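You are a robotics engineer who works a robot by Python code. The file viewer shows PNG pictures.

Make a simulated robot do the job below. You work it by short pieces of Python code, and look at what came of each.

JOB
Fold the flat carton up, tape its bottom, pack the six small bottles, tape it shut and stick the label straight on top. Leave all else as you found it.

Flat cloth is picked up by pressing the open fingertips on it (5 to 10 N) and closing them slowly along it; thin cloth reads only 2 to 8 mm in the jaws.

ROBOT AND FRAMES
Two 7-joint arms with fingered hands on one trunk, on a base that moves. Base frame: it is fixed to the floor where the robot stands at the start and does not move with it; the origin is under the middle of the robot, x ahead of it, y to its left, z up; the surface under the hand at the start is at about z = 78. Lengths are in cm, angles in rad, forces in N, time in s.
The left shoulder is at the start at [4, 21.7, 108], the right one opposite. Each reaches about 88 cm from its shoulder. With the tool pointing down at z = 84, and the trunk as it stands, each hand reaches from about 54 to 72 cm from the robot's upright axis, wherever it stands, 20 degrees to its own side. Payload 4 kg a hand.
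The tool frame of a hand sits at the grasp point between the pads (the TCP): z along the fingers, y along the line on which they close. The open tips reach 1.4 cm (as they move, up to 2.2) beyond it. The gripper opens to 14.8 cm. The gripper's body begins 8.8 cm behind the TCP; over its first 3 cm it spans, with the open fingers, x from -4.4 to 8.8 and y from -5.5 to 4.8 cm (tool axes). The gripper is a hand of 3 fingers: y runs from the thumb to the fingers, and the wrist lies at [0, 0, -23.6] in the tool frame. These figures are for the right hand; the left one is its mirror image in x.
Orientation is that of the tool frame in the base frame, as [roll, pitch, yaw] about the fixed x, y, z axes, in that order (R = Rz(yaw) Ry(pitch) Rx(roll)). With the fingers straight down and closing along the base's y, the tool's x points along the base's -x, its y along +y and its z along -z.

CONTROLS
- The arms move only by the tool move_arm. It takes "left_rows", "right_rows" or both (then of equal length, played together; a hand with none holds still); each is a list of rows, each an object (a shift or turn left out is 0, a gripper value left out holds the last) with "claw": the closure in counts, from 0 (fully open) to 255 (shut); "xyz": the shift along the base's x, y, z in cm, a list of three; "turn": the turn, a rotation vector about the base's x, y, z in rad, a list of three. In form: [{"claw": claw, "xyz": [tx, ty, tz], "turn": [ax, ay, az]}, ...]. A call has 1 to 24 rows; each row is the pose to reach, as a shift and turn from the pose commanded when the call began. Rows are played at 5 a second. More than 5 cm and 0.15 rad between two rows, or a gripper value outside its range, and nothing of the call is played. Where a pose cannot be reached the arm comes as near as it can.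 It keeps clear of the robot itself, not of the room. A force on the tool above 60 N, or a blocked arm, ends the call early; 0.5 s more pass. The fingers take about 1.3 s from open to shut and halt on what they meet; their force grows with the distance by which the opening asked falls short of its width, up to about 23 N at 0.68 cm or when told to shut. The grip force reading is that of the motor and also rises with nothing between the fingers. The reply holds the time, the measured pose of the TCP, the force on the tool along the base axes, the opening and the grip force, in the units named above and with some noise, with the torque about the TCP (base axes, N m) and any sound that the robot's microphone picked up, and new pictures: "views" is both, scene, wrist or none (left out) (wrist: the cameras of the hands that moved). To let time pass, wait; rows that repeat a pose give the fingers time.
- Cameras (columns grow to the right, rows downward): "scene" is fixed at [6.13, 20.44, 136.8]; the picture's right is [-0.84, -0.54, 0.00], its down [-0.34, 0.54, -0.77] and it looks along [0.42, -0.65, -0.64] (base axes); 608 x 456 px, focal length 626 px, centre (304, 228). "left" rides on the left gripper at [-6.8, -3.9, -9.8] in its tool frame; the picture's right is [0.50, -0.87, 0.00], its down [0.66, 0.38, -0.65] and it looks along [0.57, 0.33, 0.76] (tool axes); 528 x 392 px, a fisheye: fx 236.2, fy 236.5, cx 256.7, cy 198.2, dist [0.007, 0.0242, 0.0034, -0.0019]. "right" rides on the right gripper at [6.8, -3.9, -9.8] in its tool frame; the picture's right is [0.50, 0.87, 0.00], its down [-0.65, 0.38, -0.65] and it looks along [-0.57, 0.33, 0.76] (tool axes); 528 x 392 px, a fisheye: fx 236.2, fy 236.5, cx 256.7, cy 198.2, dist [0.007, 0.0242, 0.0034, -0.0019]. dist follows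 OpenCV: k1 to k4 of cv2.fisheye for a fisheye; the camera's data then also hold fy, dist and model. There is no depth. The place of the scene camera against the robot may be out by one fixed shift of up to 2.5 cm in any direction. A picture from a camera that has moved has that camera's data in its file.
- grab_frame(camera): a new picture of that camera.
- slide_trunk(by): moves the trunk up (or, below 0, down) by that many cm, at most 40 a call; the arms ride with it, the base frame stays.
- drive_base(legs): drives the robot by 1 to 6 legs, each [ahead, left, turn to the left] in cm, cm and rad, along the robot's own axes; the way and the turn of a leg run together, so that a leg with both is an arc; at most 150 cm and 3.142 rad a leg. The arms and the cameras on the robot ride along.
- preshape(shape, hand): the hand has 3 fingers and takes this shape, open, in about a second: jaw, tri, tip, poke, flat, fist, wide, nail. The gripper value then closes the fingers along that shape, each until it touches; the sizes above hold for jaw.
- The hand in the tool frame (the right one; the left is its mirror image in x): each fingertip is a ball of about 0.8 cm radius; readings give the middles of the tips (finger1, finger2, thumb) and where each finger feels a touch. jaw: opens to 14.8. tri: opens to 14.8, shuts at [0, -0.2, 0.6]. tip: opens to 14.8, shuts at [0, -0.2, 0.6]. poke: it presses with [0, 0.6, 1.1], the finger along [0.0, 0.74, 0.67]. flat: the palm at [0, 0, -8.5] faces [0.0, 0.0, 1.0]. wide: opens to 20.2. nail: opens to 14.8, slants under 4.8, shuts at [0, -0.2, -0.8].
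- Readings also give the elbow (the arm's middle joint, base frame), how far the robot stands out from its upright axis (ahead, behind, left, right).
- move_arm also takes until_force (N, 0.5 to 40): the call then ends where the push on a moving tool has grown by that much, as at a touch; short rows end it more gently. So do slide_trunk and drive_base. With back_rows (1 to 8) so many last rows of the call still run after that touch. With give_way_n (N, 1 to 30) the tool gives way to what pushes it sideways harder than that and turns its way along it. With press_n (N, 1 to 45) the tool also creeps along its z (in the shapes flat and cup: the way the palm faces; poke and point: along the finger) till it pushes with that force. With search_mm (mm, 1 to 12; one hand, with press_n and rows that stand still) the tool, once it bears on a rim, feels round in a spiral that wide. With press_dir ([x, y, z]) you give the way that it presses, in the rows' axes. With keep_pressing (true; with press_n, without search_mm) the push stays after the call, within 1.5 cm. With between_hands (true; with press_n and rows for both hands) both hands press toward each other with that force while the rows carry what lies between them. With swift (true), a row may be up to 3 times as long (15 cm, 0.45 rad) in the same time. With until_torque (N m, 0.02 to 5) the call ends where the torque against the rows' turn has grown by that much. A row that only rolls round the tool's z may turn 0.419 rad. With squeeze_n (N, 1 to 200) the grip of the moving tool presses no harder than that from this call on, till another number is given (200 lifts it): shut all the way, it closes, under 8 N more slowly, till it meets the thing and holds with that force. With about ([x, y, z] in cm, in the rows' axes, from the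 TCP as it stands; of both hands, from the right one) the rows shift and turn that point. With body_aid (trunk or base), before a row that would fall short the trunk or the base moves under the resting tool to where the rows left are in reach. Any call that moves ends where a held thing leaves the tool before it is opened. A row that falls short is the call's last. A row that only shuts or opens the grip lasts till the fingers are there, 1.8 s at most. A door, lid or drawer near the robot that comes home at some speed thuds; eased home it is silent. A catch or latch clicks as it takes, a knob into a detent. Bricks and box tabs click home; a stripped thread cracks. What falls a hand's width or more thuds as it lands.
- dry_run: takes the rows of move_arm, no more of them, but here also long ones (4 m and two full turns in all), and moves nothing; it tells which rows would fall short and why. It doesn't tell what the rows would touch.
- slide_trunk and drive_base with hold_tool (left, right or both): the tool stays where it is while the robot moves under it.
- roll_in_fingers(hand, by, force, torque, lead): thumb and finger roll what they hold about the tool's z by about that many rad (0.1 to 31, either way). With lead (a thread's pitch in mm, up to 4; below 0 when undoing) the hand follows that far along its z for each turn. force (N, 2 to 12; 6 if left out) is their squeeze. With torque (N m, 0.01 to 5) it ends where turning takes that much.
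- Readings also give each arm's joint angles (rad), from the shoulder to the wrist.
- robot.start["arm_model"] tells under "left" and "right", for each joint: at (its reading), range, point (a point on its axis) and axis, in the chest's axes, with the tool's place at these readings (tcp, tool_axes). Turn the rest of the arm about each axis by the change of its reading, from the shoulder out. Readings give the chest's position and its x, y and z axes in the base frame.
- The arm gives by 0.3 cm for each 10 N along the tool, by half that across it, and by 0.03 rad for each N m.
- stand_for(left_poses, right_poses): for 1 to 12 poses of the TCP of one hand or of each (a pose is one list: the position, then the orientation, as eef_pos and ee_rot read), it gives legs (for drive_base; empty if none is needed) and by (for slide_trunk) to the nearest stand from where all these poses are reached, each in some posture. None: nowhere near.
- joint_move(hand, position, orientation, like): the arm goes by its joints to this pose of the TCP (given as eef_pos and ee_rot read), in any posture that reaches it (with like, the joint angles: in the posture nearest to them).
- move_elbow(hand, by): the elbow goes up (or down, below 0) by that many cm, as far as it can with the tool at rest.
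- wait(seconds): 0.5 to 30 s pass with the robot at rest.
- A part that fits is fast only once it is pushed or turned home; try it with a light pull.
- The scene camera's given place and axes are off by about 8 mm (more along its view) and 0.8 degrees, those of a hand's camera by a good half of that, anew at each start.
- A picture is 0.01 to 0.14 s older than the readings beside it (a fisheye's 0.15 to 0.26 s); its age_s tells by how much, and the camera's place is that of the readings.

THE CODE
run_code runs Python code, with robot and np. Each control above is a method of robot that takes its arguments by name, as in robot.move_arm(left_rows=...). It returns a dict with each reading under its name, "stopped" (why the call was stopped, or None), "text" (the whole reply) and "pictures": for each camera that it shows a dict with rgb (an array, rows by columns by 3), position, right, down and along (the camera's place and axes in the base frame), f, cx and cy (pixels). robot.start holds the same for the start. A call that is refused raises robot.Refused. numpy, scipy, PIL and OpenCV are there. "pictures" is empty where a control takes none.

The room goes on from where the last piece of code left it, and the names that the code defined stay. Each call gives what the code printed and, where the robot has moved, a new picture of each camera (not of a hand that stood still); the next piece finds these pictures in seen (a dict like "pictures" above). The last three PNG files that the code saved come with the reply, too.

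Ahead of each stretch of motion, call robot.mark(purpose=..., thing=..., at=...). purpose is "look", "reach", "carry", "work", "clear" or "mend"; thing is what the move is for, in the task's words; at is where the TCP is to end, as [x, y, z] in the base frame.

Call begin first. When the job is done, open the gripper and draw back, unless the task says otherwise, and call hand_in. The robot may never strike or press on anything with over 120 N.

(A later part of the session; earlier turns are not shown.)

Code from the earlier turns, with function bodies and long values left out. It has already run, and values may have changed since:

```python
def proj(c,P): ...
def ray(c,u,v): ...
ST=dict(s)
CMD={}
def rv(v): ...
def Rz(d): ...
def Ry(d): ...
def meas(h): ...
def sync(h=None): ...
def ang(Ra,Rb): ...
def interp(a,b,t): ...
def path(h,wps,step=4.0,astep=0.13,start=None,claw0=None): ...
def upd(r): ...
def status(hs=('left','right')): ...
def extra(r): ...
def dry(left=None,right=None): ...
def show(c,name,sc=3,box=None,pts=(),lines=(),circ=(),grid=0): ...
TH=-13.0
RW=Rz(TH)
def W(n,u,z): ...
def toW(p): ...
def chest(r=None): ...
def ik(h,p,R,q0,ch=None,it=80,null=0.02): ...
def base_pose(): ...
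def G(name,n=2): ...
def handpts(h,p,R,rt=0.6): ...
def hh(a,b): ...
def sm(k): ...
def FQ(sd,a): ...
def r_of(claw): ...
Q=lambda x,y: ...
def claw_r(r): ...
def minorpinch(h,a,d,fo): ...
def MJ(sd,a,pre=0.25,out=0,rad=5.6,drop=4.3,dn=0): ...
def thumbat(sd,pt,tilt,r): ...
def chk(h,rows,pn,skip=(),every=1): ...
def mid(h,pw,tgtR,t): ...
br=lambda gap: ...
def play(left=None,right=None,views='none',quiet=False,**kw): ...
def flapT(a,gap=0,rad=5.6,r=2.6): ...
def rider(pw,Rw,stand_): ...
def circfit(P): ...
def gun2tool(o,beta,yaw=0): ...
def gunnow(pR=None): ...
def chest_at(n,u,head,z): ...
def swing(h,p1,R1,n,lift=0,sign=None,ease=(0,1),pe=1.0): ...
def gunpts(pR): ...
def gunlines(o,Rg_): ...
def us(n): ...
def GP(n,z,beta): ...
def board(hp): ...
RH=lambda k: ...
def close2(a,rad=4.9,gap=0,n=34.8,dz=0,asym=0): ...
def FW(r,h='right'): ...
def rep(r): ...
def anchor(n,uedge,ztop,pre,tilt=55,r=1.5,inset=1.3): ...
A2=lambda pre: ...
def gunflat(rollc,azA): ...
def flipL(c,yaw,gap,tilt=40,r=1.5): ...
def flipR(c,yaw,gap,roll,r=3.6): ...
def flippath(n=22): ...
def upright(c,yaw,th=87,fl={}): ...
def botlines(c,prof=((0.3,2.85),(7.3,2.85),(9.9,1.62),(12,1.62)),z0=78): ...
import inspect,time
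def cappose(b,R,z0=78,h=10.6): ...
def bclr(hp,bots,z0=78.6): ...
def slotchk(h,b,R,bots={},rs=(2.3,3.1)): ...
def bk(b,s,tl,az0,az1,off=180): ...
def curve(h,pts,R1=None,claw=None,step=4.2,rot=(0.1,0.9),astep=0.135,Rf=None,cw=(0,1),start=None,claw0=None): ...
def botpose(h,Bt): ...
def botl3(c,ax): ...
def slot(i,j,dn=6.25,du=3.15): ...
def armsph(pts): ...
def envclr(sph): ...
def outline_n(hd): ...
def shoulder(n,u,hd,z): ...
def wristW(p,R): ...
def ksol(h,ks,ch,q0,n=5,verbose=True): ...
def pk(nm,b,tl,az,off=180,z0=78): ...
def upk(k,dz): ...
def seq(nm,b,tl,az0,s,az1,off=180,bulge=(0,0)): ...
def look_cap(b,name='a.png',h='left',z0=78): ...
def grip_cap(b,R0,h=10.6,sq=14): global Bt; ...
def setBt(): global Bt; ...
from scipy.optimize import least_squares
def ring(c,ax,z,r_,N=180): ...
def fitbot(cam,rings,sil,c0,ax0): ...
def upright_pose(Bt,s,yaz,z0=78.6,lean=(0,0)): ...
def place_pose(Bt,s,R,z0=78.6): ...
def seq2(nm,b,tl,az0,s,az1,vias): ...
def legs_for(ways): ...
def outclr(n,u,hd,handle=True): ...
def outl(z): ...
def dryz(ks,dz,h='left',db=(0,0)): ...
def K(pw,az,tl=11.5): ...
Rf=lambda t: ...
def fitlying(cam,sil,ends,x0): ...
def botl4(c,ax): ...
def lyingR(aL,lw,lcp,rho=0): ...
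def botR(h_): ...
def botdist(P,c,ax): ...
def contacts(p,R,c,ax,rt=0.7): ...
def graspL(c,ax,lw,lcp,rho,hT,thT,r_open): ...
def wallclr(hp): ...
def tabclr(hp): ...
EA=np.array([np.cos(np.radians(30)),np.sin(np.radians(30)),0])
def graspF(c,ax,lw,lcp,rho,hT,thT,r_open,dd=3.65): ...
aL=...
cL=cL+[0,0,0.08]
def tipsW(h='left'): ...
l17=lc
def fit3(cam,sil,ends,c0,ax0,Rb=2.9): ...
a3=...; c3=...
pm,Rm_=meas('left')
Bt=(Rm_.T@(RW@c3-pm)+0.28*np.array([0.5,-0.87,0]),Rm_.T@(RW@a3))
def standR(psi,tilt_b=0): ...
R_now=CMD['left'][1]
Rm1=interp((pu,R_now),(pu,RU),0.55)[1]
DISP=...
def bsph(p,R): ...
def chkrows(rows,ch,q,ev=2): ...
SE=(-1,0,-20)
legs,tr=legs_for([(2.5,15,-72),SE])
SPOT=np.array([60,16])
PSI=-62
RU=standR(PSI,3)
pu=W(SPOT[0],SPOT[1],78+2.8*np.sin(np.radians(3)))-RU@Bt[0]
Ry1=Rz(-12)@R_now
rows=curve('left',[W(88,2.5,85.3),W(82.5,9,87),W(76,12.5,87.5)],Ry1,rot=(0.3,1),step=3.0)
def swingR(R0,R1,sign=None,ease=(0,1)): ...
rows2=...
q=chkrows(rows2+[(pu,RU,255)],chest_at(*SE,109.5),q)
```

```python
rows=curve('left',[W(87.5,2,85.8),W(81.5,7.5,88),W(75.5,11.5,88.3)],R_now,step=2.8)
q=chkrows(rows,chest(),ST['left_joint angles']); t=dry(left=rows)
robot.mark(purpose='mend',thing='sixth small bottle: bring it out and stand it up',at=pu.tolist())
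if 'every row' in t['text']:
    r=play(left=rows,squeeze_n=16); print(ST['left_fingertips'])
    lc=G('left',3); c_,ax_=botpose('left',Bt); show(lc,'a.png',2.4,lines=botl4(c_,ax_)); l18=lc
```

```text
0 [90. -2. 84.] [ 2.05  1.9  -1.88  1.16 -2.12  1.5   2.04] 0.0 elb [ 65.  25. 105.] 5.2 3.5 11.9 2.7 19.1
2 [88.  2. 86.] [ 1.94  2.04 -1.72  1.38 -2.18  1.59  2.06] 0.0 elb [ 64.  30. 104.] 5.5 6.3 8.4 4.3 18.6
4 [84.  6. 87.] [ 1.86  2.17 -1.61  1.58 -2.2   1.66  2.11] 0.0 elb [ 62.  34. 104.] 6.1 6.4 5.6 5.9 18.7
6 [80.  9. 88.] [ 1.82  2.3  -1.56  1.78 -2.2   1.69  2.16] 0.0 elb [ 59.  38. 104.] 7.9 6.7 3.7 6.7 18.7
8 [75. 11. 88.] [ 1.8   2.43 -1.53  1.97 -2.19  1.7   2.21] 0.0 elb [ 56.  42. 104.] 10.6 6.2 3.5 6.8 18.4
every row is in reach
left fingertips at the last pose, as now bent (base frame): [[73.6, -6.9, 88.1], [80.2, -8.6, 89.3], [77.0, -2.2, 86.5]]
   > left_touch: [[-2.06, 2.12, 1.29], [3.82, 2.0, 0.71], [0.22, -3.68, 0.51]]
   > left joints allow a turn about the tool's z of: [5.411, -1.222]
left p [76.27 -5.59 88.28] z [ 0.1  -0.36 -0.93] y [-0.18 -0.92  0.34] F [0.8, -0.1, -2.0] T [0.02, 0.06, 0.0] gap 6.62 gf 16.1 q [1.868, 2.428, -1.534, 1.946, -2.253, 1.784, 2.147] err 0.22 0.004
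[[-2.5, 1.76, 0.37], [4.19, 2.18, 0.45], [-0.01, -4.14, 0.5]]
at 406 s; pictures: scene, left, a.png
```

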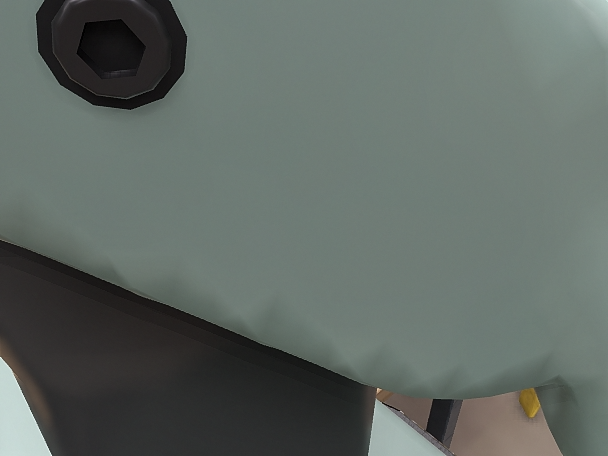

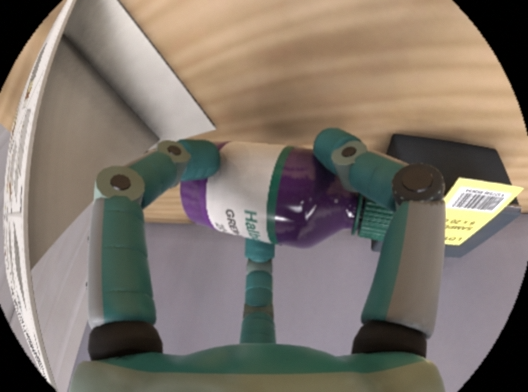

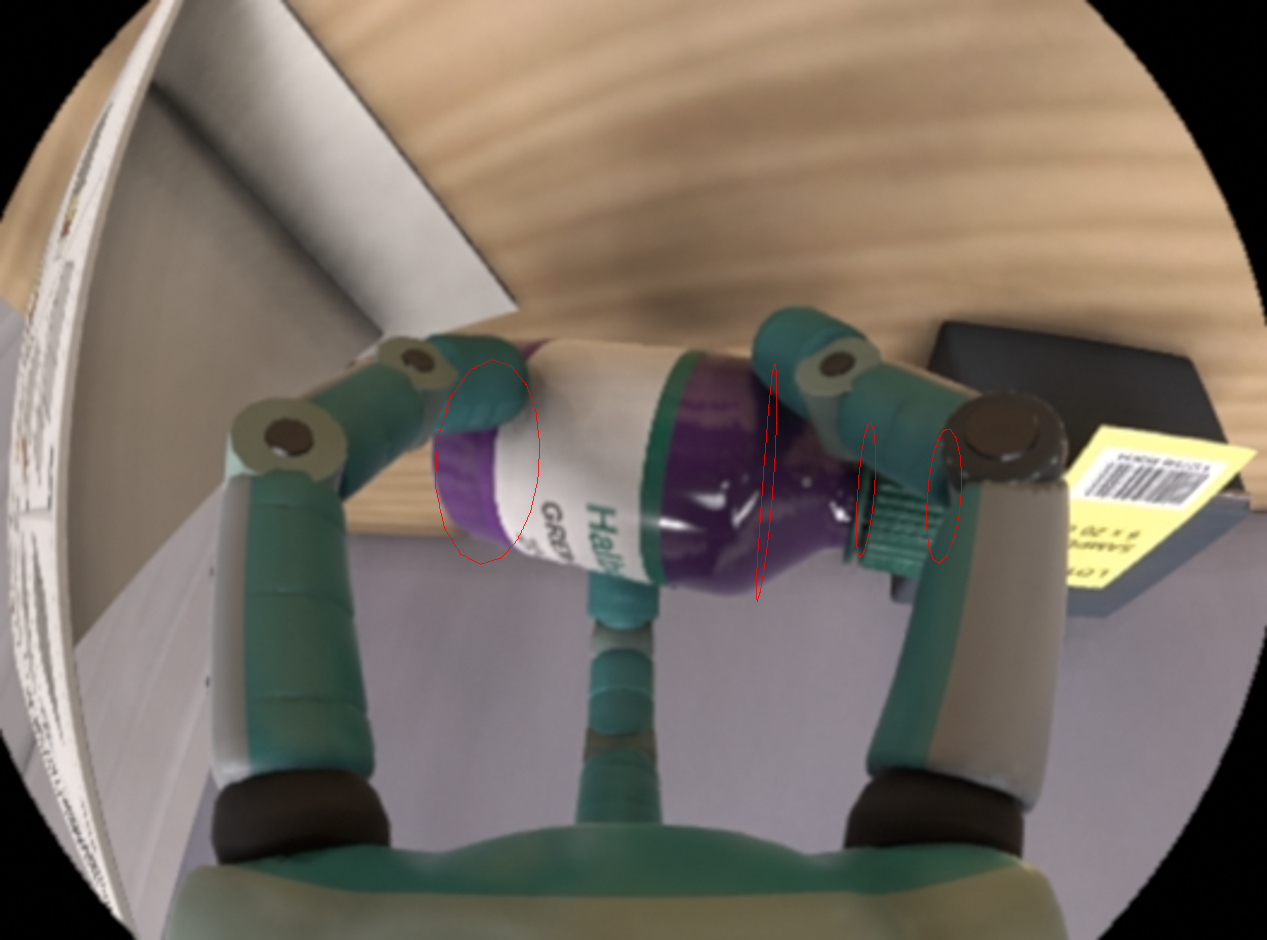

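```python
robot.mark(purpose='mend',thing='sixth small bottle: set it down for a deeper grip',at=W(73.5,12.5,81.5).tolist())
r=play(left=path('left',[(W(74,12.3,83.6),R_now)],step=2.6),quiet=True); status(['left'])
r=play(left=path('left',[(W(73.8,12.4,81.2),R_now)],step=0.6),until_force=3.5); print(toW(meas('left')[0]),ST['left_fingertips'])
lc=G('left',4); l19=lc; show(lc,'a.png',4,box=(120,60,420,290),grid=20)
```

```text
left p [74.93 -4.78 83.53] z [ 0.1  -0.36 -0.93] y [-0.18 -0.92  0.34] F [-0.3, 0.4, -3.0] T [-0.04, 0.05, 0.02] gap 6.62 gf 15.6 q [1.937, 2.498, -1.669, 1.995, -2.3, 1.695, 2.176] err 0.15 0.004
   > left_touch: [[-2.26, 1.94, 1.31], [3.63, 2.01, 0.73], [0.35, -3.68, 0.55]]
   > left joints allow a turn about the tool's z of: [5.585, -1.222]
   > stopped in row 5 (left hand): the force on the tool changed by as much as was asked; the commanded pose now lies on the row's line, as far along as the tool got
STOPPED stopped in row 5 (left hand): the force on the tool changed by as much as was asked; the commanded pose now lies on the row's line, as far along as the tool got 
left p [74.76 -4.58 82.07] z [ 0.1  -0.37 -0.92] y [-0.18 -0.92  0.34] F [0.2, -0.1, -1.0] T [-0.06, 0.07, -0.02] gap 6.57 gf 16.4 q [1.958, 2.515, -1.71, 1.995, -2.313, 1.663, 2.18] err 0.00 0.000
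[73.87 12.35 82.07] [[-2.52, 1.66, 0.5], [4.14, 2.25, 0.47], [-0.01, -4.14, 0.5]]
at 408 s; pictures: scene, left, a.png
```

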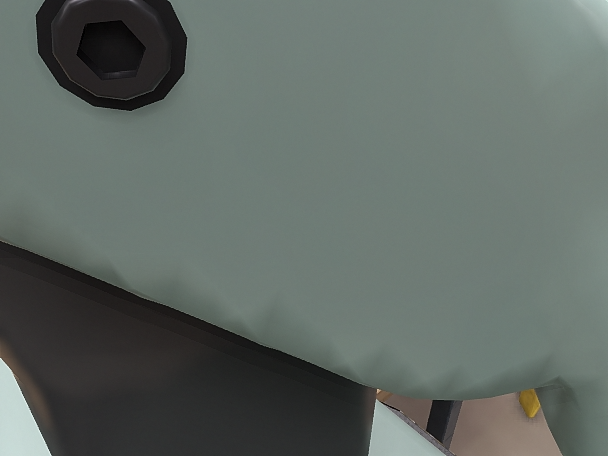

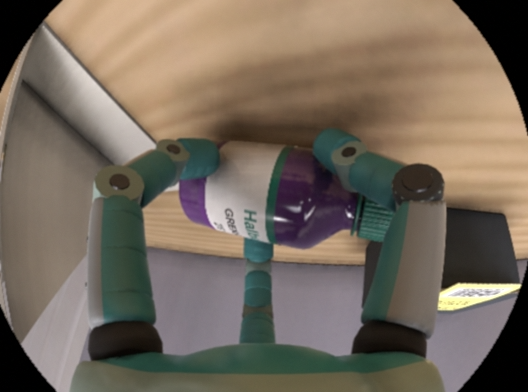

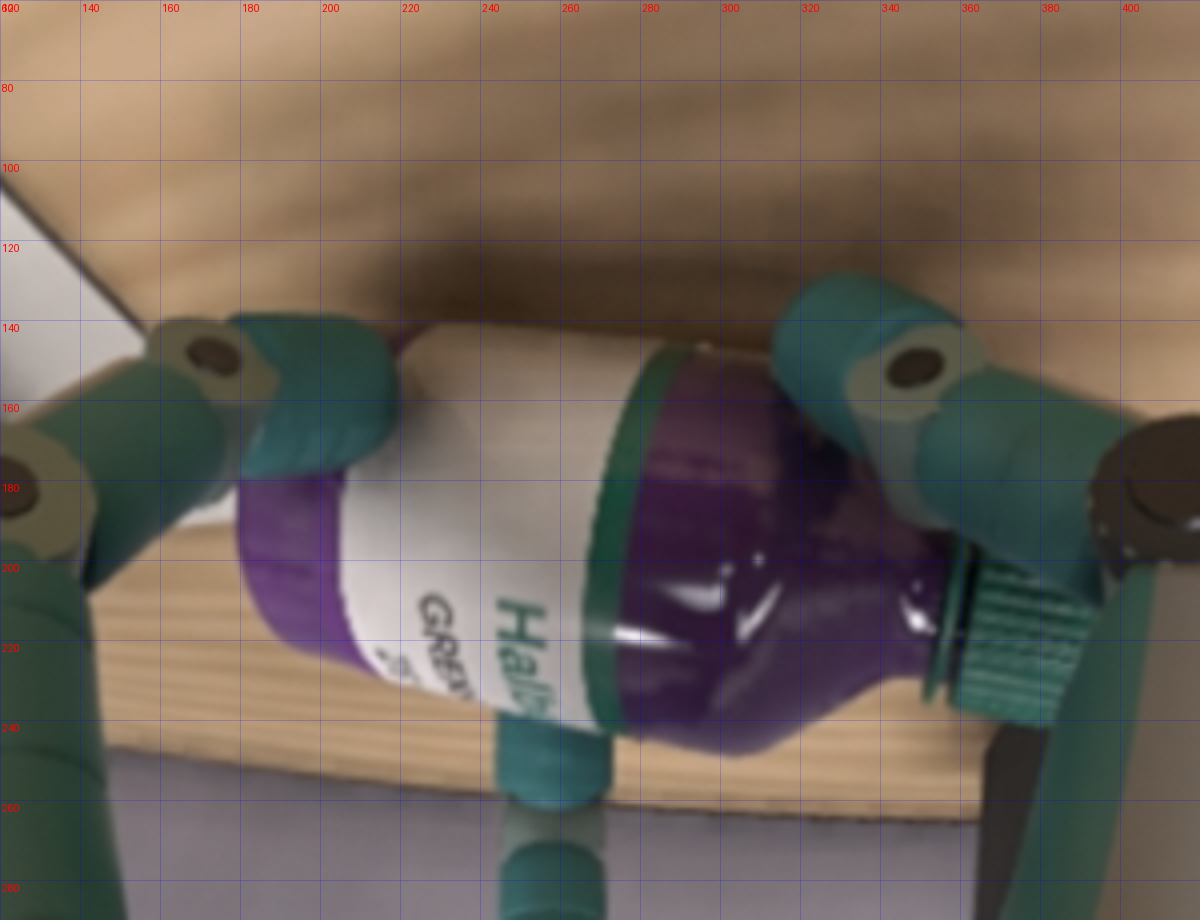

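```python
pc,Rc=CMD['left']; fa_dir=Rc@EA; fa_dir[2]=0
p_=pc+W(0,0,-0.55)
r=play(left=[(p_,Rc,255),(p_+fa_dir*0.3,Rc,claw_r(4.6)),(p_+fa_dir*0.6+[0,0,0.3],Rc,claw_r(5.4)),(p_+fa_dir*0.6+[0,0,0.3],Rc,claw_r(5.4))]); print(toW(meas('left')[0]),ST['left_fingertips'])
a=G('left',1); time.sleep(1.5); lc=G('left',4); l20=lc; print(np.abs(a['rgb'].astype(int)-lc['rgb']).mean()); show(lc,'a.png',4,box=(120,60,420,290),grid=20)
```

```text
> left joints allow a turn about the tool's z of: [5.585, -1.222]
left p [75.2  -4.79 81.99] z [ 0.11 -0.36 -0.93] y [-0.18 -0.92  0.34] F [-0.1, 0.2, -0.3] T [0.01, -0.01, -0.01] gap 9.24 gf 0.1 q [1.96, 2.503, -1.719, 1.976, -2.314, 1.655, 2.176] err 0.22 0.003
[74.35 12.25 81.99] [[-4.68, 2.69, 0.59], [4.92, 2.76, 0.41], [0.04, -5.48, 0.57]]
3.179470083487941
at 410 s; pictures: scene, left, a.png
```

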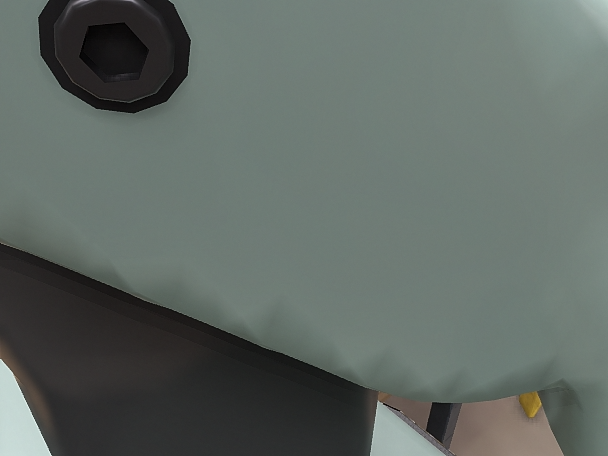

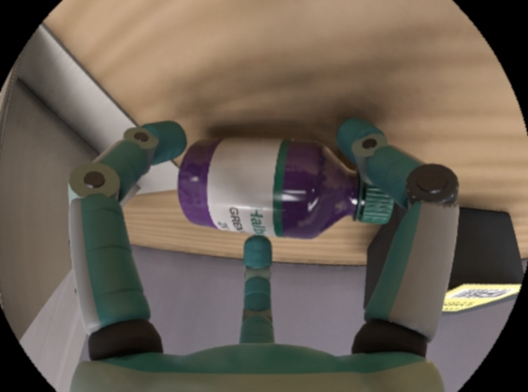

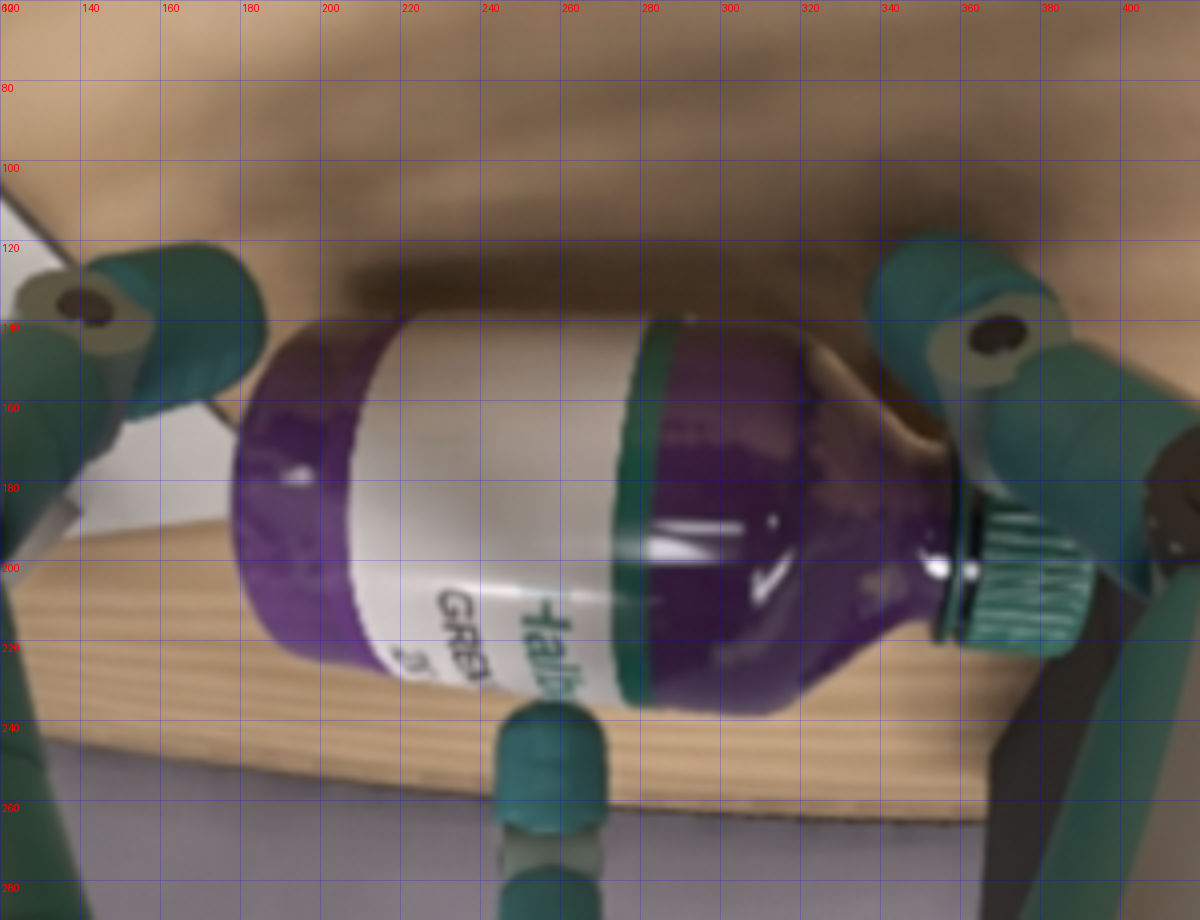

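```python
c3,a3=fit3(l20,[((225,137.8),2.9),((275,139),2.9),((305,140),2.85),((222,230),2.9),((278,236.8),2.9),((305,239),2.85),((372,223),1.6)],[(0.1,2.75,(177.7,187)),(0.1,2.75,(181,207)),(9.85,1.57,(354.5,219))],np.array([74.2,7.2,80.9]),np.array([0.26,0.966,0]))
print(c3,a3,np.degrees(np.arctan2(a3[1],a3[0])))
CORR=0.28*np.array([0.5,-0.87,0])
cL=c3+toW(meas('left')[1]@CORR); cL[2]=80.88; aL=np.array([a3[0],a3[1],0]); aL/=np.linalg.norm(aL); print(cL)
def graspC(c,ax,lw,lcp,rho,hT,thT):
    """centred: the three tips meet the bottle at about the same radius"""
    best=None
    for r0 in np.arange(3.6,5.0,0.05):
        p,R=graspF(c,ax,lw,lcp,rho,hT,thT,r0,3.55); k=contacts(p,R,c,ax,0.75)
        if all(k.values()):
            e=abs(k['fa'][0]-(k['fb'][0]+k['th'][0])/2)
            if best is None or e<best[0]: best=(e,p,R,k)
    return best[1:]
for ga in ((0,12,0,4.3,-16),(0,12,-3,4.4,-16),(-3,14,0,4.3,-18),(-3,14,-3,4.5,-18)):
    pg,Rg,k=graspC(cL,aL,*ga); hp=handpts('left',pg,Rg,5.6); print(ga,toW(pg).round(2),wristW(pg,Rg).round(1),k,tabclr(hp),min(round(float(botdist(c,cL,aL)-r),1) for c,r,nm in hp),envclr(hp),hh(hp,DISP))
```

```text
[ 0.1 -0.9 -0.2 -0.2 -0.4 -0.2  0.1  0.4  0.1  0.5]
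[74.37  7.21 81.01] [ 0.29  0.96 -0.01] 72.87689680208804
[74.5   7.45 80.88]
(0, 12, 0, 4.3, -16) [74.77 12.   80.49] [ 76.2  16.7 103.6] {'fa': (4.5, 4.3, -15, 79.9), 'fb': (4.9, 0.1, -178, 80.8), 'th': (4.0, 7.7, -151, 79.2)} (-0.1, 'th2') 0.2 (7.7, 'fb0', 'board') (6.5, 'fa0', 'disp')
(0, 12, -3, 4.4, -16) [74.73 11.87 80.54] [ 76.2  16.6 103.6] {'fa': (4.5, 4.4, -15, 79.9), 'fb': (5.2, -0.4, 179, 80.9), 'th': (3.8, 7.3, -153, 79.3)} (0.0, 'th2') 0.1 (7.6, 'fb0', 'board') (6.3, 'fa0', 'disp')
(-3, 14, 0, 4.3, -18) [74.77 12.02 80.6 ] [ 77.6  17.1 103.5] {'fa': (4.5, 4.3, -18, 79.8), 'fb': (4.95, 0.1, 175, 81.2), 'th': (3.95, 7.6, -153, 79.3)} (0.0, 'th2') 0.2 (7.9, 'fb0', 'board') (6.2, 'fa0', 'disp')
(-3, 14, -3, 4.5, -18) [74.77 11.99 80.66] [ 77.6  17.1 103.5] {'fa': (4.5, 4.5, -18, 79.8), 'fb': (5.3, -0.3, 172, 81.3), 'th': (3.8, 7.4, -155, 79.4)} (0.2, 'th2') 0.1 (7.8, 'fb0', 'board') (5.9, 'fa0', 'disp')
at 410 s; pictures: none, as the robot has not moved
```

```python
for ga in ((0,12,0,4.3,-14,4.9),(0,12,0,4.3,-14,5.2),(0,12,0,4.4,-14,5.5),(0,12,3,4.3,-14,5.2),(-2,12,0,4.4,-16,5.3)):
    pg,Rg=graspF(cL,aL,*ga,3.55); k=contacts(pg,Rg,cL,aL,0.75); print(ga,toW(pg).round(2),k)
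    for ro in (5.6,6.0):
        hp=handpts('left',pg,Rg,ro); print('     ',ro,tabclr(hp),[min(round(float(botdist(c,cL,aL)-r),1) for c,r,nm in hp if nm[:2]==d) for d in ('fa','fb','th')])
```

```text
(0, 12, 0, 4.3, -14, 4.9) [74.41 12.11 80.61] {'fa': (4.9, 4.3, -14, 80.0), 'fb': (4.15, 0.8, -178, 80.8), 'th': (3.5, 7.3, -155, 79.4)}
      5.6 (0.1, 'th2') [0.5, 0.6, 1.4]
      6.0 (-0.0, 'th2') [0.9, 0.9, 1.8]
(0, 12, 0, 4.3, -14, 5.2) [74.13 12.2  80.61] {'fa': (5.2, 4.3, -13, 80.0), 'fb': (3.55, 1.3, -176, 80.7), 'th': (3.0, 6.8, -156, 79.5)}
      5.6 (0.1, 'th2') [0.2, 0.9, 1.7]
      6.0 (-0.0, 'th2') [0.6, 1.2, 2.0]
(0, 12, 0, 4.4, -14, 5.5) [73.87 12.38 80.61] {'fa': (5.5, 4.4, -14, 80.0), 'fb': (2.95, 1.9, -174, 80.6), 'th': (2.45, 6.5, -158, 79.6)}
      5.6 (0.1, 'th2') [-0.1, 1.1, 2.0]
      6.0 (-0.0, 'th2') [0.3, 1.4, 2.3]
(0, 12, 3, 4.3, -14, 5.2) [74.21 12.45 80.55] {'fa': (5.2, 4.3, -14, 80.0), 'fb': (3.25, 1.9, -174, 80.5), 'th': (3.2, 7.4, -154, 79.4)}
      5.6 (-0.0, 'th2') [0.2, 1.0, 1.7]
      6.0 (-0.1, 'th2') [0.6, 1.3, 2.0]
(-2, 12, 0, 4.4, -16, 5.3) [74.05 12.32 80.67] {'fa': (5.3, 4.4, -15, 79.9), 'fb': (3.35, 1.6, -177, 80.7), 'th': (2.8, 6.8, -159, 79.6)}
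      5.6 (0.2, 'th2') [0.1, 0.9, 1.8]
      6.0 (0.2, 'th2') [0.5, 1.2, 2.1]
at 410 s; pictures: none, as the robot has not moved
```

```python
GA=(-1,12,0,4.4,-14,5.1,3.55); pg,Rg=graspF(cL,aL,*GA); print(toW(pg),contacts(pg,Rg,cL,aL,0.75))
hov=pg+[0,0,3.0]
rows=path('left',[(hov,Rg,claw_r(5.9))],step=1.2,astep=0.11)
print([(min(round(float(botdist(c,cL,aL)-r),1) for c,r,nm in handpts('left',p,R,r_of(cl))),tabclr(handpts('left',p,R,r_of(cl)))[0]) for p,R,cl in rows])
SE=(-0.8,5,-38); legs,tr=legs_for([(2.3,15.5,-72),SE]); print(legs,[outclr(*x) for x in tr])
q=chkrows(rows,chest(),ST['left_joint angles'],1); t=dry(left=rows)
for x in tr[3::4]:
    q,ep,er,pts=ik('left',hov,Rg,q,chest_at(*x,109.5),100,null=0.005); print(np.round(x,0),q,'%.1f'%ep,toW(pts[3]).round(0),envclr(armsph(pts))[0])
q,ep,er,pts=ik('left',pg,Rg,q,chest_at(*SE,109.5),100,null=0.005); print(q,ep)
```

```text
[74.26 12.26 80.7 ] {'fa': (5.1, 4.4, -14, 80.0), 'fb': (3.8, 1.2, -179, 80.8), 'th': (3.25, 7.2, -158, 79.6)}
[(0.6, 1.1), (0.9, 1.7), (1.0, 2.4), (1.0, 3.1)]
[[4.6173682164619025, -6.211426737866623, 0.31447013580481986], [6.924157305066445, -8.688850270803126, 0.5934119456780721]] [(1.8, 6.2), (2.0, 6.2), (2.1, 6.1), (2.3, 6.1), (2.4, 6.0), (2.6, 6.0), (2.7, 5.9), (2.9, 5.8), (3.0, 5.8), (3.1, 5.7), (3.1, 5.6), (3.1, 5.5), (3.0, 5.3), (3.0, 5.2), (2.9, 5.0), (2.9, 4.9), (2.8, 4.8), (2.7, 4.6), (2.6, 4.4), (2.5, 4.3)]
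0 [74. 12. 82.] [ 1.92  2.45 -1.71  1.93 -2.27  1.71  2.21] 0.0 elb [ 55.  42. 100.] 9.5 7.5 3.4 0.6 14.9
1 [74. 12. 83.] [ 1.88  2.4  -1.7   1.87 -2.23  1.76  2.22] 0.0 elb [ 57.  41. 102.] 8.6 7.3 3.5 0.9 16.4
2 [74. 12. 83.] [ 1.84  2.35 -1.68  1.81 -2.18  1.81  2.22] 0.0 elb [ 58.  40. 103.] 7.9 7.0 3.7 1.2 17.8
3 [74. 12. 84.] [ 1.79  2.3  -1.67  1.74 -2.13  1.87  2.22] 0.0 elb [ 59.  39. 105.] 7.5 6.9 3.8 1.5 19.1
every row is in reach
left fingertips at the last pose, as now bent (base frame): [[70.6, -7.4, 84.2], [80.0, -7.6, 83.2], [75.1, 0.6, 82.3]]
[  5.  19. -83.] [ 1.81  2.13 -1.71  1.64 -2.1   1.85  2.18] 0.0 [ 58.  38. 105.] 7.5
[  3.  17. -76.] [ 1.83  1.96 -1.78  1.54 -2.06  1.82  2.14] 0.0 [ 57.  37. 106.] 7.5
[  1.  14. -65.] [ 1.88  1.7  -1.91  1.4  -1.95  1.73  2.1 ] 0.0 [ 55.  36. 108.] 7.5
[ -0.   9. -52.] [ 1.83  1.34 -2.03  1.19 -1.71  1.59  2.01] 0.0 [ 54.  33. 111.] 7.5
[ -1.   5. -38.] [ 1.72  0.99 -2.01  0.93 -1.58  1.6   1.84] 0.0 [ 51.  29. 112.] 7.5
[ 1.64  0.99 -1.98  0.92 -1.56  1.54  1.85] 7.237299859948505e-05
at 410 s; pictures: scene
```

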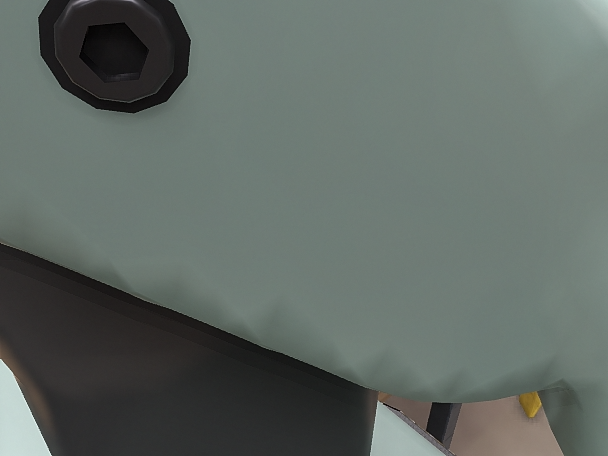

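```python
robot.mark(purpose='mend',thing='sixth small bottle: deeper grip',at=pg.tolist())
r=play(left=rows)
if not r['stopped']:
    r=robot.drive_base(legs=legs,hold_tool='left'); upd(r); sync(); extra(r); b,h=base_pose(); print(r['stopped'],toW(b),np.degrees(h)-TH,toW(meas('left')[0]),toW(ST['left_elbow'])); status()
    lc=G('left',4); l21=lc; show(lc,'a.png',4,box=(120,40,420,290),grid=20,lines=botl4(c3,a3))
```

```text
> left joints allow a turn about the tool's z of: [5.236, -1.222]
left p [75.22 -4.75 83.7 ] z [-0.12 -0.17 -0.98] y [ 0.01 -0.99  0.17] F [0.1, 0.3, 0.2] T [0.04, -0.01, -0.02] gap 9.97 gf 0.0 q [1.81, 2.306, -1.665, 1.73, -2.152, 1.895, 2.197] err 0.10 0.004
None [-1.02  4.92  0.  ] -38.33701844372176 [74.56 11.88 83.71] [ 51.3   28.96 111.74]
left p [75.32 -5.2  83.71] z [-0.12 -0.17 -0.98] y [ 0.   -0.99  0.17] F [-0.8, -0.4, -0.7] T [0.01, -0.04, 0.0] gap 9.98 gf 0.0 q [1.689, 1.007, -1.96, 0.939, -1.613, 1.604, 1.836] err 0.00 0.000
right p [  2.75 -47.68 100.79] z [ 0.44  0.37 -0.82] y [-0.64 -0.51 -0.58] F [0.8, 0.2, -0.3] T [0.02, 0.03, 0.0] gap 4.37 gf 0.1 q [1.492, 1.241, -1.14, 1.777, -1.625, 1.936, -1.574] err 0.00 0.000
at 419 s; pictures: scene, right, left, a.png
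```

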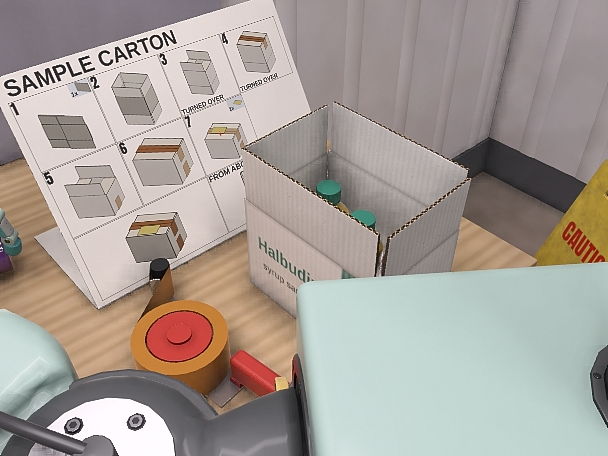

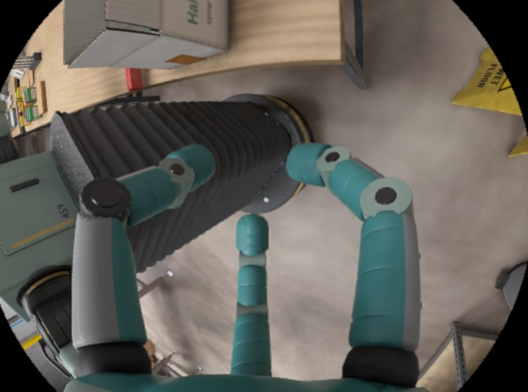

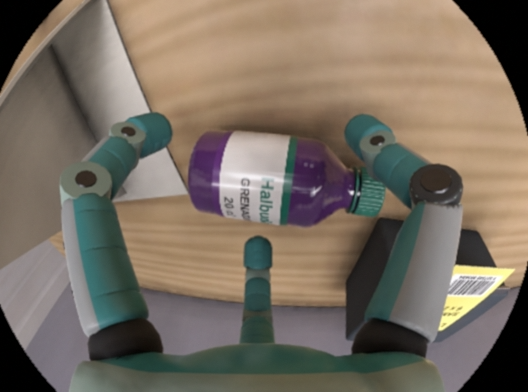

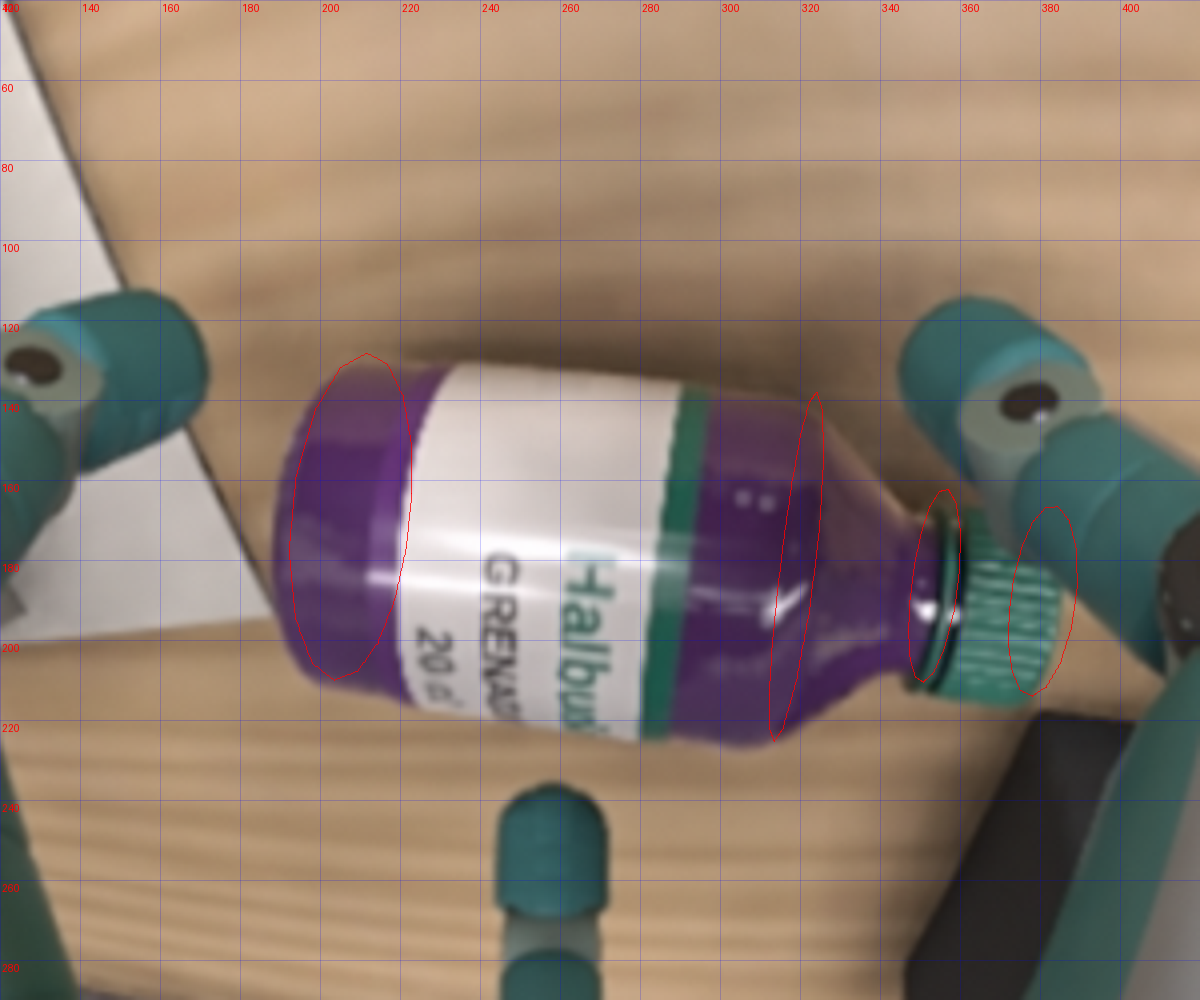

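```python
pg2=pg+W(0.15,-0.2,0.05)
r=play(left=path('left',[(pg2,Rg,claw_r(5.8))],step=0.8),until_force=4); print(toW(meas('left')[0]-pg2))
pc=CMD['left'][0]+([0,0,0.15] if r['stopped'] else [0,0,0])
r=play(left=[(pc,Rg,255),(pc,Rg,255),(pc,Rg,255)],squeeze_n=16); print(ST['left_fingertips'],tipsW())
lc=G('left',4); l22=lc; show(lc,'a.png',4,box=(120,60,420,310),grid=20)
```

```text
> left joints allow a turn about the tool's z of: [4.712, -1.047]
left p [75.05 -5.12 80.81] z [-0.12 -0.17 -0.98] y [ 0.01 -0.98  0.17] F [-1.2, 0.1, 0.0] T [0.01, 0.0, -0.02] gap 10.05 gf 0.1 q [1.618, 1.012, -1.936, 0.942, -1.587, 1.529, 1.862] err 0.22 0.001
[-0.13 -0.17  0.06]
   > left_mean force: [0.05, -0.09, 0.06]
   > left_touch: [[-1.93, 1.29, 0.38], [4.16, 2.14, 0.33], [0.43, -2.48, -0.01]]
   > right_mean force: [0.01, 0.02, 0.15]
   > left joints allow a turn about the tool's z of: [4.712, -1.047]
left p [75.17 -5.04 80.74] z [-0.12 -0.17 -0.98] y [ 0.01 -0.98  0.17] F [0.6, 1.1, 0.2] T [-0.04, 0.1, 0.0] gap 5.44 gf 15.4 q [1.616, 1.012, -1.934, 0.941, -1.583, 1.527, 1.861] err 0.07 0.002
[[-2.3, 1.05, 0.42], [4.5, 2.46, 0.63], [-0.03, -2.52, 0.37]] [array([72.36, 10.42, 80.78]), array([79.26, 10.47, 80.01]), array([73.74, 14.33, 79.95])]
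at 424 s; pictures: scene, left, a.png
```

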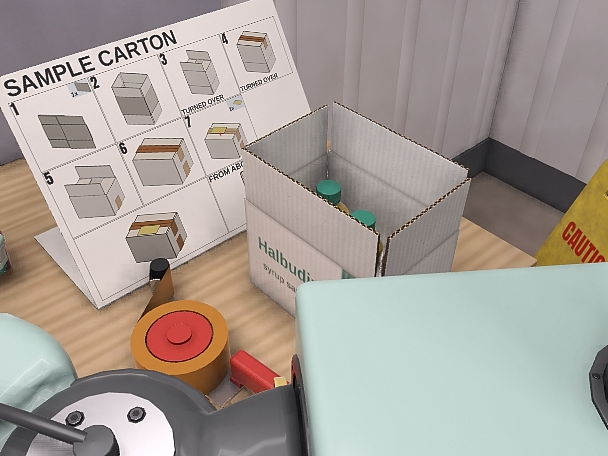

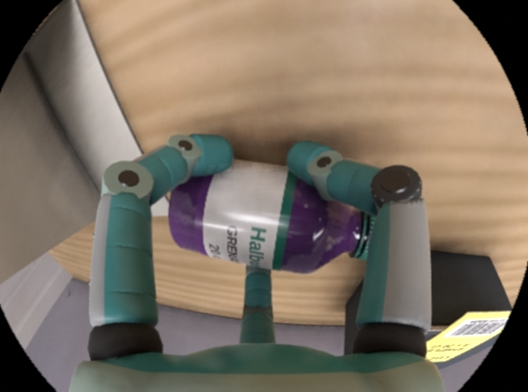

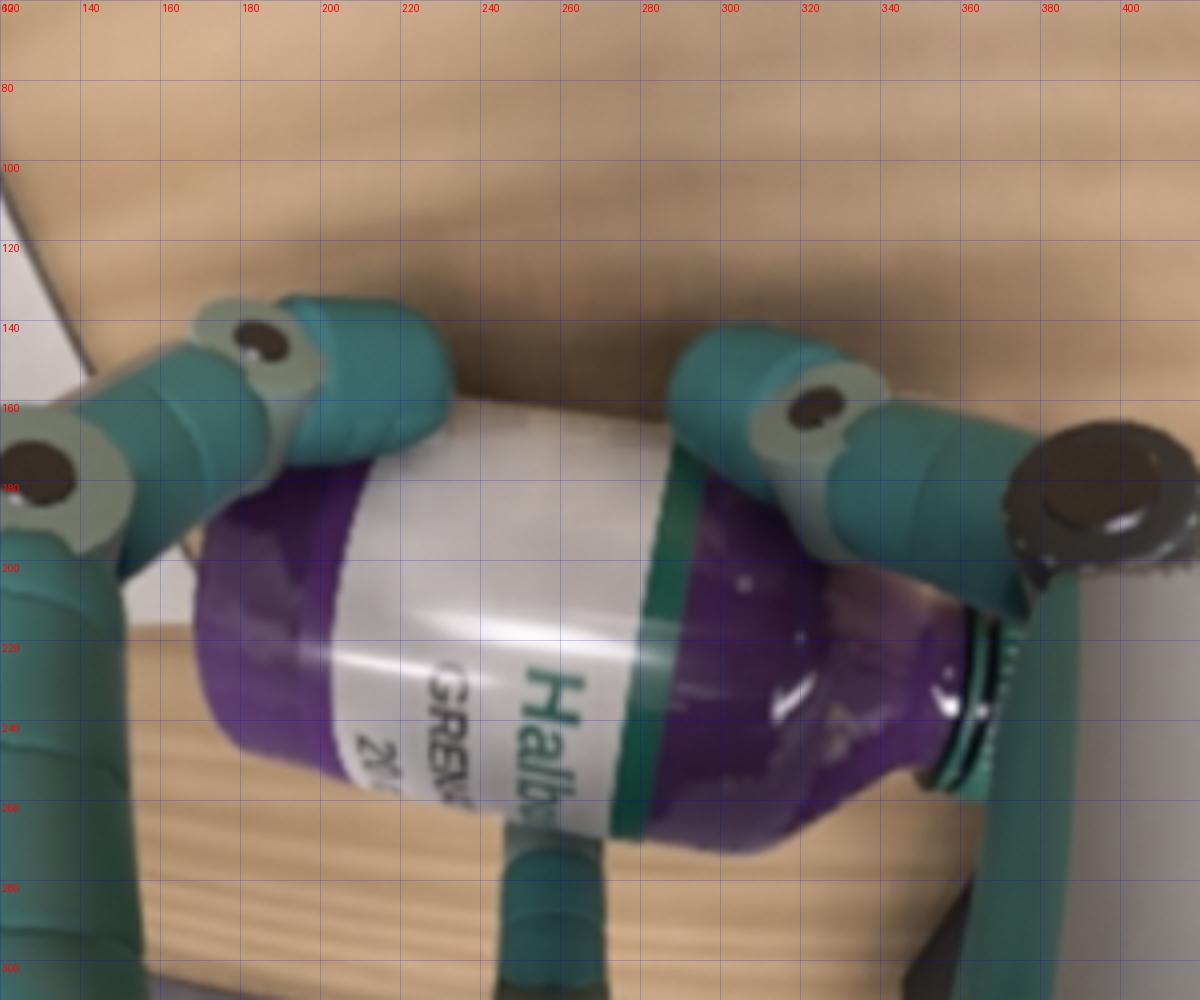

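```python
c3,a3=fit3(l22,[((240,159.8),2.9),((280,165),2.9),((215,257.5),2.9),((240,262.5),2.9),((277,270),2.9),((303,273.5),2.85),((360,259.5),1.6)],[(0.1,2.75,(168.5,210)),(0.1,2.75,(172,235)),(9.85,1.57,(349,255))],cL,aL)
pm,Rm_=meas('left'); Bt=(Rm_.T@(RW@c3-pm)+CORR,Rm_.T@(RW@a3)); print(c3,a3,Bt)
show(l22,'a.png',4,box=(120,60,420,310),lines=botl4(c3,a3))
SPOT=np.array([63,15.5]); PSI=-62
for tb in (2,5,8):
    RU=standR(PSI,tb); pu=W(SPOT[0],SPOT[1],78+2.8*np.sin(np.radians(tb)))-RU@Bt[0]
    print(tb,toW(pu).round(1),toW(RU[:,2]).round(2),'wrist',wristW(pu,RU).round(1),[tabclr(handpts('left',pu,RU,rt)) for rt in (2.6,4.2,5.0)])
TB=4; RU=standR(PSI,TB); pu=W(SPOT[0],SPOT[1],78+2.8*np.sin(np.radians(TB)))-RU@Bt[0]
rows=curve('left',[pm+W(-1.5,0.5,2.5),W(69,15.5,85.8),W(65.5,17,86),pu+[0,0,1.6]],Rf=swingR(CMD['left'][1],RU,ease=(0.15,1)),rot=(0.05,1),step=3,astep=0.125)
print(len(rows)); q=chkrows(rows+[(pu,RU,255)],chest(),ST['left_joint angles']); t=dry(left=rows+[(pu,RU,255)])
```

```text
[ 0.   0.1  0.4 -0.2 -0.1 -0.2  0.2  0.2  0.3  0. ]
[74.63  7.15 80.99] [0.3  0.95 0.02] (array([-0.67,  4.5 ,  0.68]), array([ 0.49, -0.84, -0.23]))
2 [64.7 15.9 82.4] [ 0.45 -0.85 -0.26] wrist [54.  36.  88.6] [(0.2, 'fb0'), (-0.3, 'fb1'), (-0.9, 'fb2')]
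5 [64.8 15.7 82.5] [ 0.45 -0.84 -0.31] wrist [54.3 35.5 89.9] [(0.6, 'fb0'), (-0.1, 'fb2'), (-0.8, 'fb2')]
8 [64.9 15.5 82.6] [ 0.44 -0.82 -0.36] wrist [54.6 34.9 91.1] [(1.0, 'fb0'), (0.0, 'fb2'), (-0.6, 'fb2')]
tilt 65 roll 141
24
0 [74. 12. 81.] [ 1.62  1.01 -1.93  0.94 -1.6   1.55  1.86] 0.0 elb [ 52.  29. 110.] 7.2 7.5 3.2 0.4 19.9
2 [74. 12. 82.] [ 1.65  1.03 -1.92  1.   -1.64  1.57  1.7 ] 0.0 elb [ 51.  30. 111.] 7.2 7.3 3.2 1.6 20.9
4 [73. 13. 83.] [ 1.67  1.08 -1.9   1.09 -1.66  1.56  1.53] 0.0 elb [ 51.  32. 111.] 7.9 7.9 3.6 2.6 21.8
6 [72. 13. 84.] [ 1.66  1.2  -1.83  1.24 -1.64  1.44  1.4 ] 0.0 elb [ 49.  36. 111.] 10.8 7.0 4.1 3.4 22.1
8 [71. 14. 85.] [ 1.62  1.31 -1.77  1.37 -1.6   1.32  1.24] 0.0 elb [ 47.  39. 110.] 13.9 6.7 4.8 4.0 21.9
10 [70. 15. 85.] [ 1.58  1.41 -1.73  1.48 -1.54  1.18  1.06] 0.0 elb [ 45.  42. 110.] 17.0 7.0 5.8 4.8 21.2
12 [69. 15. 86.] [ 1.53  1.51 -1.71  1.57 -1.44  1.01  0.85] 0.0 elb [ 43.  45. 110.] 20.0 7.6 7.3 4.5 20.2
14 [68. 16. 86.] [ 1.48  1.59 -1.71  1.65 -1.3   0.83  0.6 ] 0.0 elb [ 41.  47. 110.] 22.6 8.4 8.2 3.9 18.6
16 [67. 16. 86.] [ 1.45  1.66 -1.76  1.72 -1.1   0.64  0.27] 0.0 elb [ 39.  49. 110.] 24.9 9.0 9.4 3.4 16.7
18 [66. 17. 86.] [ 1.5   1.72 -1.88  1.77 -0.82  0.49 -0.17] 0.0 elb [ 37.  50. 109.] 26.9 9.7 10.9 3.1 14.6
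20 [65. 17. 86.] [ 1.71  1.76 -2.14  1.81 -0.49  0.39 -0.71] 0.0 elb [ 35.  51. 108.] 27.8 9.8 12.6 2.5 11.9
22 [65. 16. 85.] [ 2.08  1.82 -2.52  1.8  -0.25  0.37 -1.23] 0.0 elb [ 34.  51. 104.] 27.7 9.2 12.4 0.9 8.3
24 [65. 16. 82.] [ 1.85  1.69 -2.54  1.75  0.62  0.5  -2.24] 0.0 elb [ 37.  49. 107.] 27.3 8.9 12.2 -1.4 4.9
every row is in reach
left fingertips at the last pose, as now bent (base frame): [[67.8, 1.4, 80.3], [61.7, -1.2, 82.5], [68.0, 0.1, 84.5]]
at 424 s; pictures: scene, a.png
```

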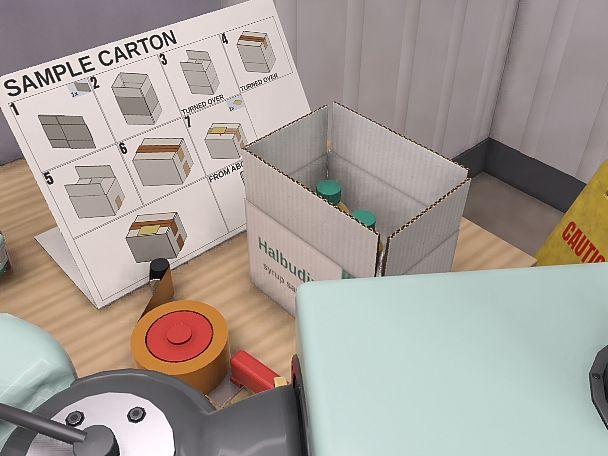

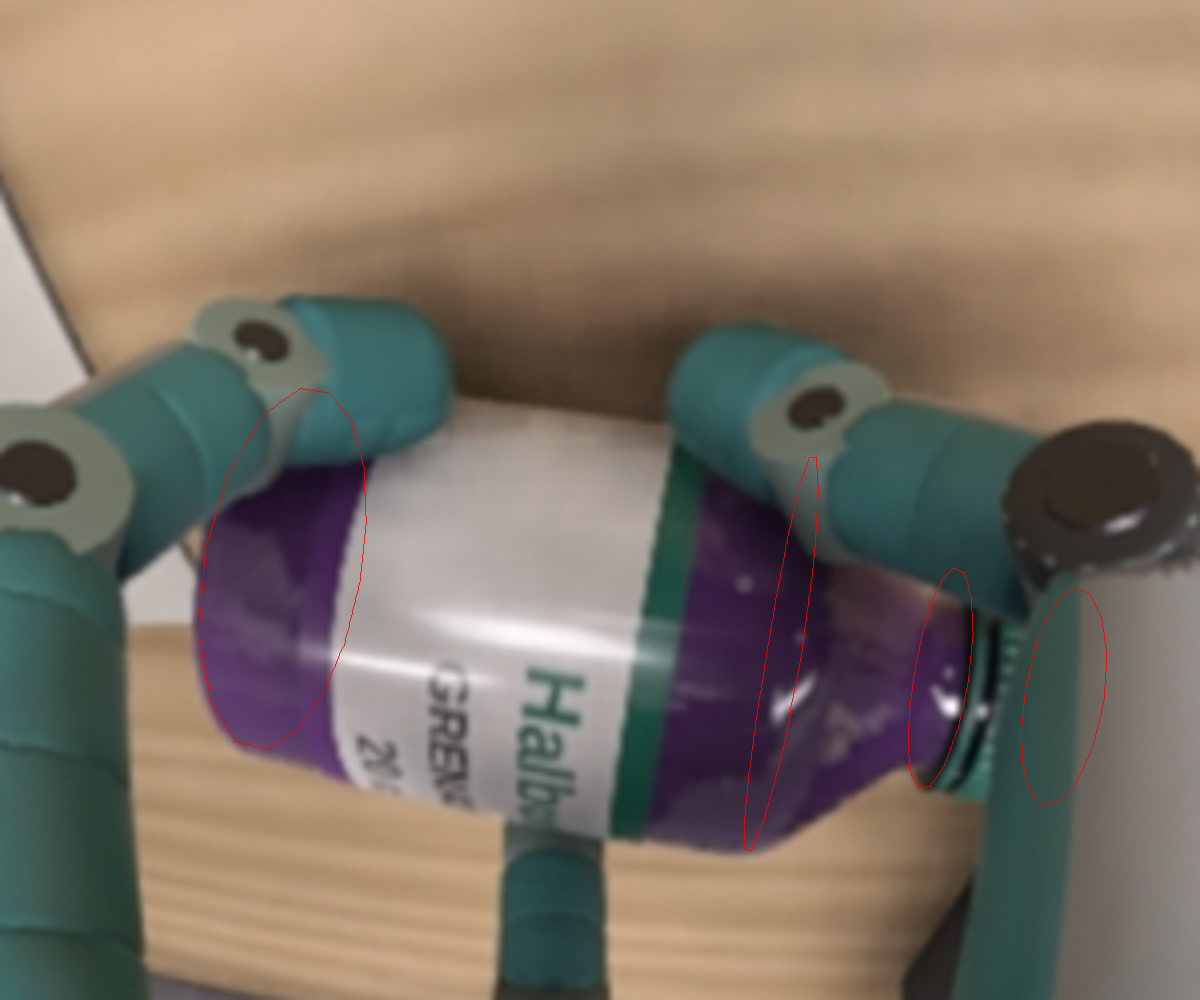

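```python
SPOT=np.array([64,14.5]); TB=5; RU=standR(PSI,TB); pu=W(SPOT[0],SPOT[1],78+2.8*np.sin(np.radians(TB)))-RU@Bt[0]
rows=curve('left',[pm+W(-1.2,0.4,2.5),W(69.5,14.5,85.6),W(67,15.5,85.8),pu+[0,0,1.7]],Rf=swingR(CMD['left'][1],RU,ease=(0.12,1)),rot=(0.04,1),step=3,astep=0.13)
print(len(rows),min(tabclr(handpts('left',p,R,3)+[(toW(p+R@Bt[0]),2.0,'b')]) for p,R,c in rows[2:]),min(envclr(handpts('left',p,R,5)+bsph(p,R)) for p,R,c in rows)); t=dry(left=rows+[(pu,RU,255)])
robot.mark(purpose='mend',thing='sixth small bottle: stand it up',at=pu.tolist())
if 'every row' in t['text'] and len(rows)<=24:
    r=play(left=rows,squeeze_n=16); print(ST['left_fingertips'],toW(ST['left_elbow']))
    lc=G('left',3); c_,ax_=botpose('left',Bt); print(c_,ax_); l23=lc
    off=toW(meas('left')[1]@CORR); show(lc,'a.png',4,box=(120,60,420,310),lines=botl3(c_-off,ax_),grid=20)
    sc=G('scene',2); show(sc,'b.png',4,box=(0,150,200,400),lines=botl3(c_,ax_))
```

```text
tilt 64 roll 141
23 (-0.1, 'b') (6.5, 'bottle', 'board')
every row is in reach
left fingertips at the last pose, as now bent (base frame): [[68.6, 0.1, 80.4], [62.5, -2.4, 82.5], [68.8, -1.2, 84.5]]
   > left_touch: [[-1.88, 1.51, 0.51], [4.09, 2.49, 0.39], [0.45, -2.15, -0.01]]
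   > left joints allow a turn about the tool's z of: [1.047, -5.236]
left p [67.21 -0.54 84.11] z [ 0.24 -0.92 -0.31] y [-0.56  0.13 -0.82] F [0.3, 0.5, -3.8] T [0.04, -0.07, 0.02] gap 5.3 gf 15.8 q [2.018, 1.73, -2.578, 1.766, 0.325, 0.398, -1.888] err 0.22 0.007
[[-2.32, 1.32, 0.43], [4.4, 2.62, 0.67], [0.05, -2.4, 0.35]] [ 36.27  49.67 106.53]
[63.79 14.41 79.88] [ 0.05 -0.08  1.  ]
at 429 s; pictures: scene, left, a.png, b.png
```

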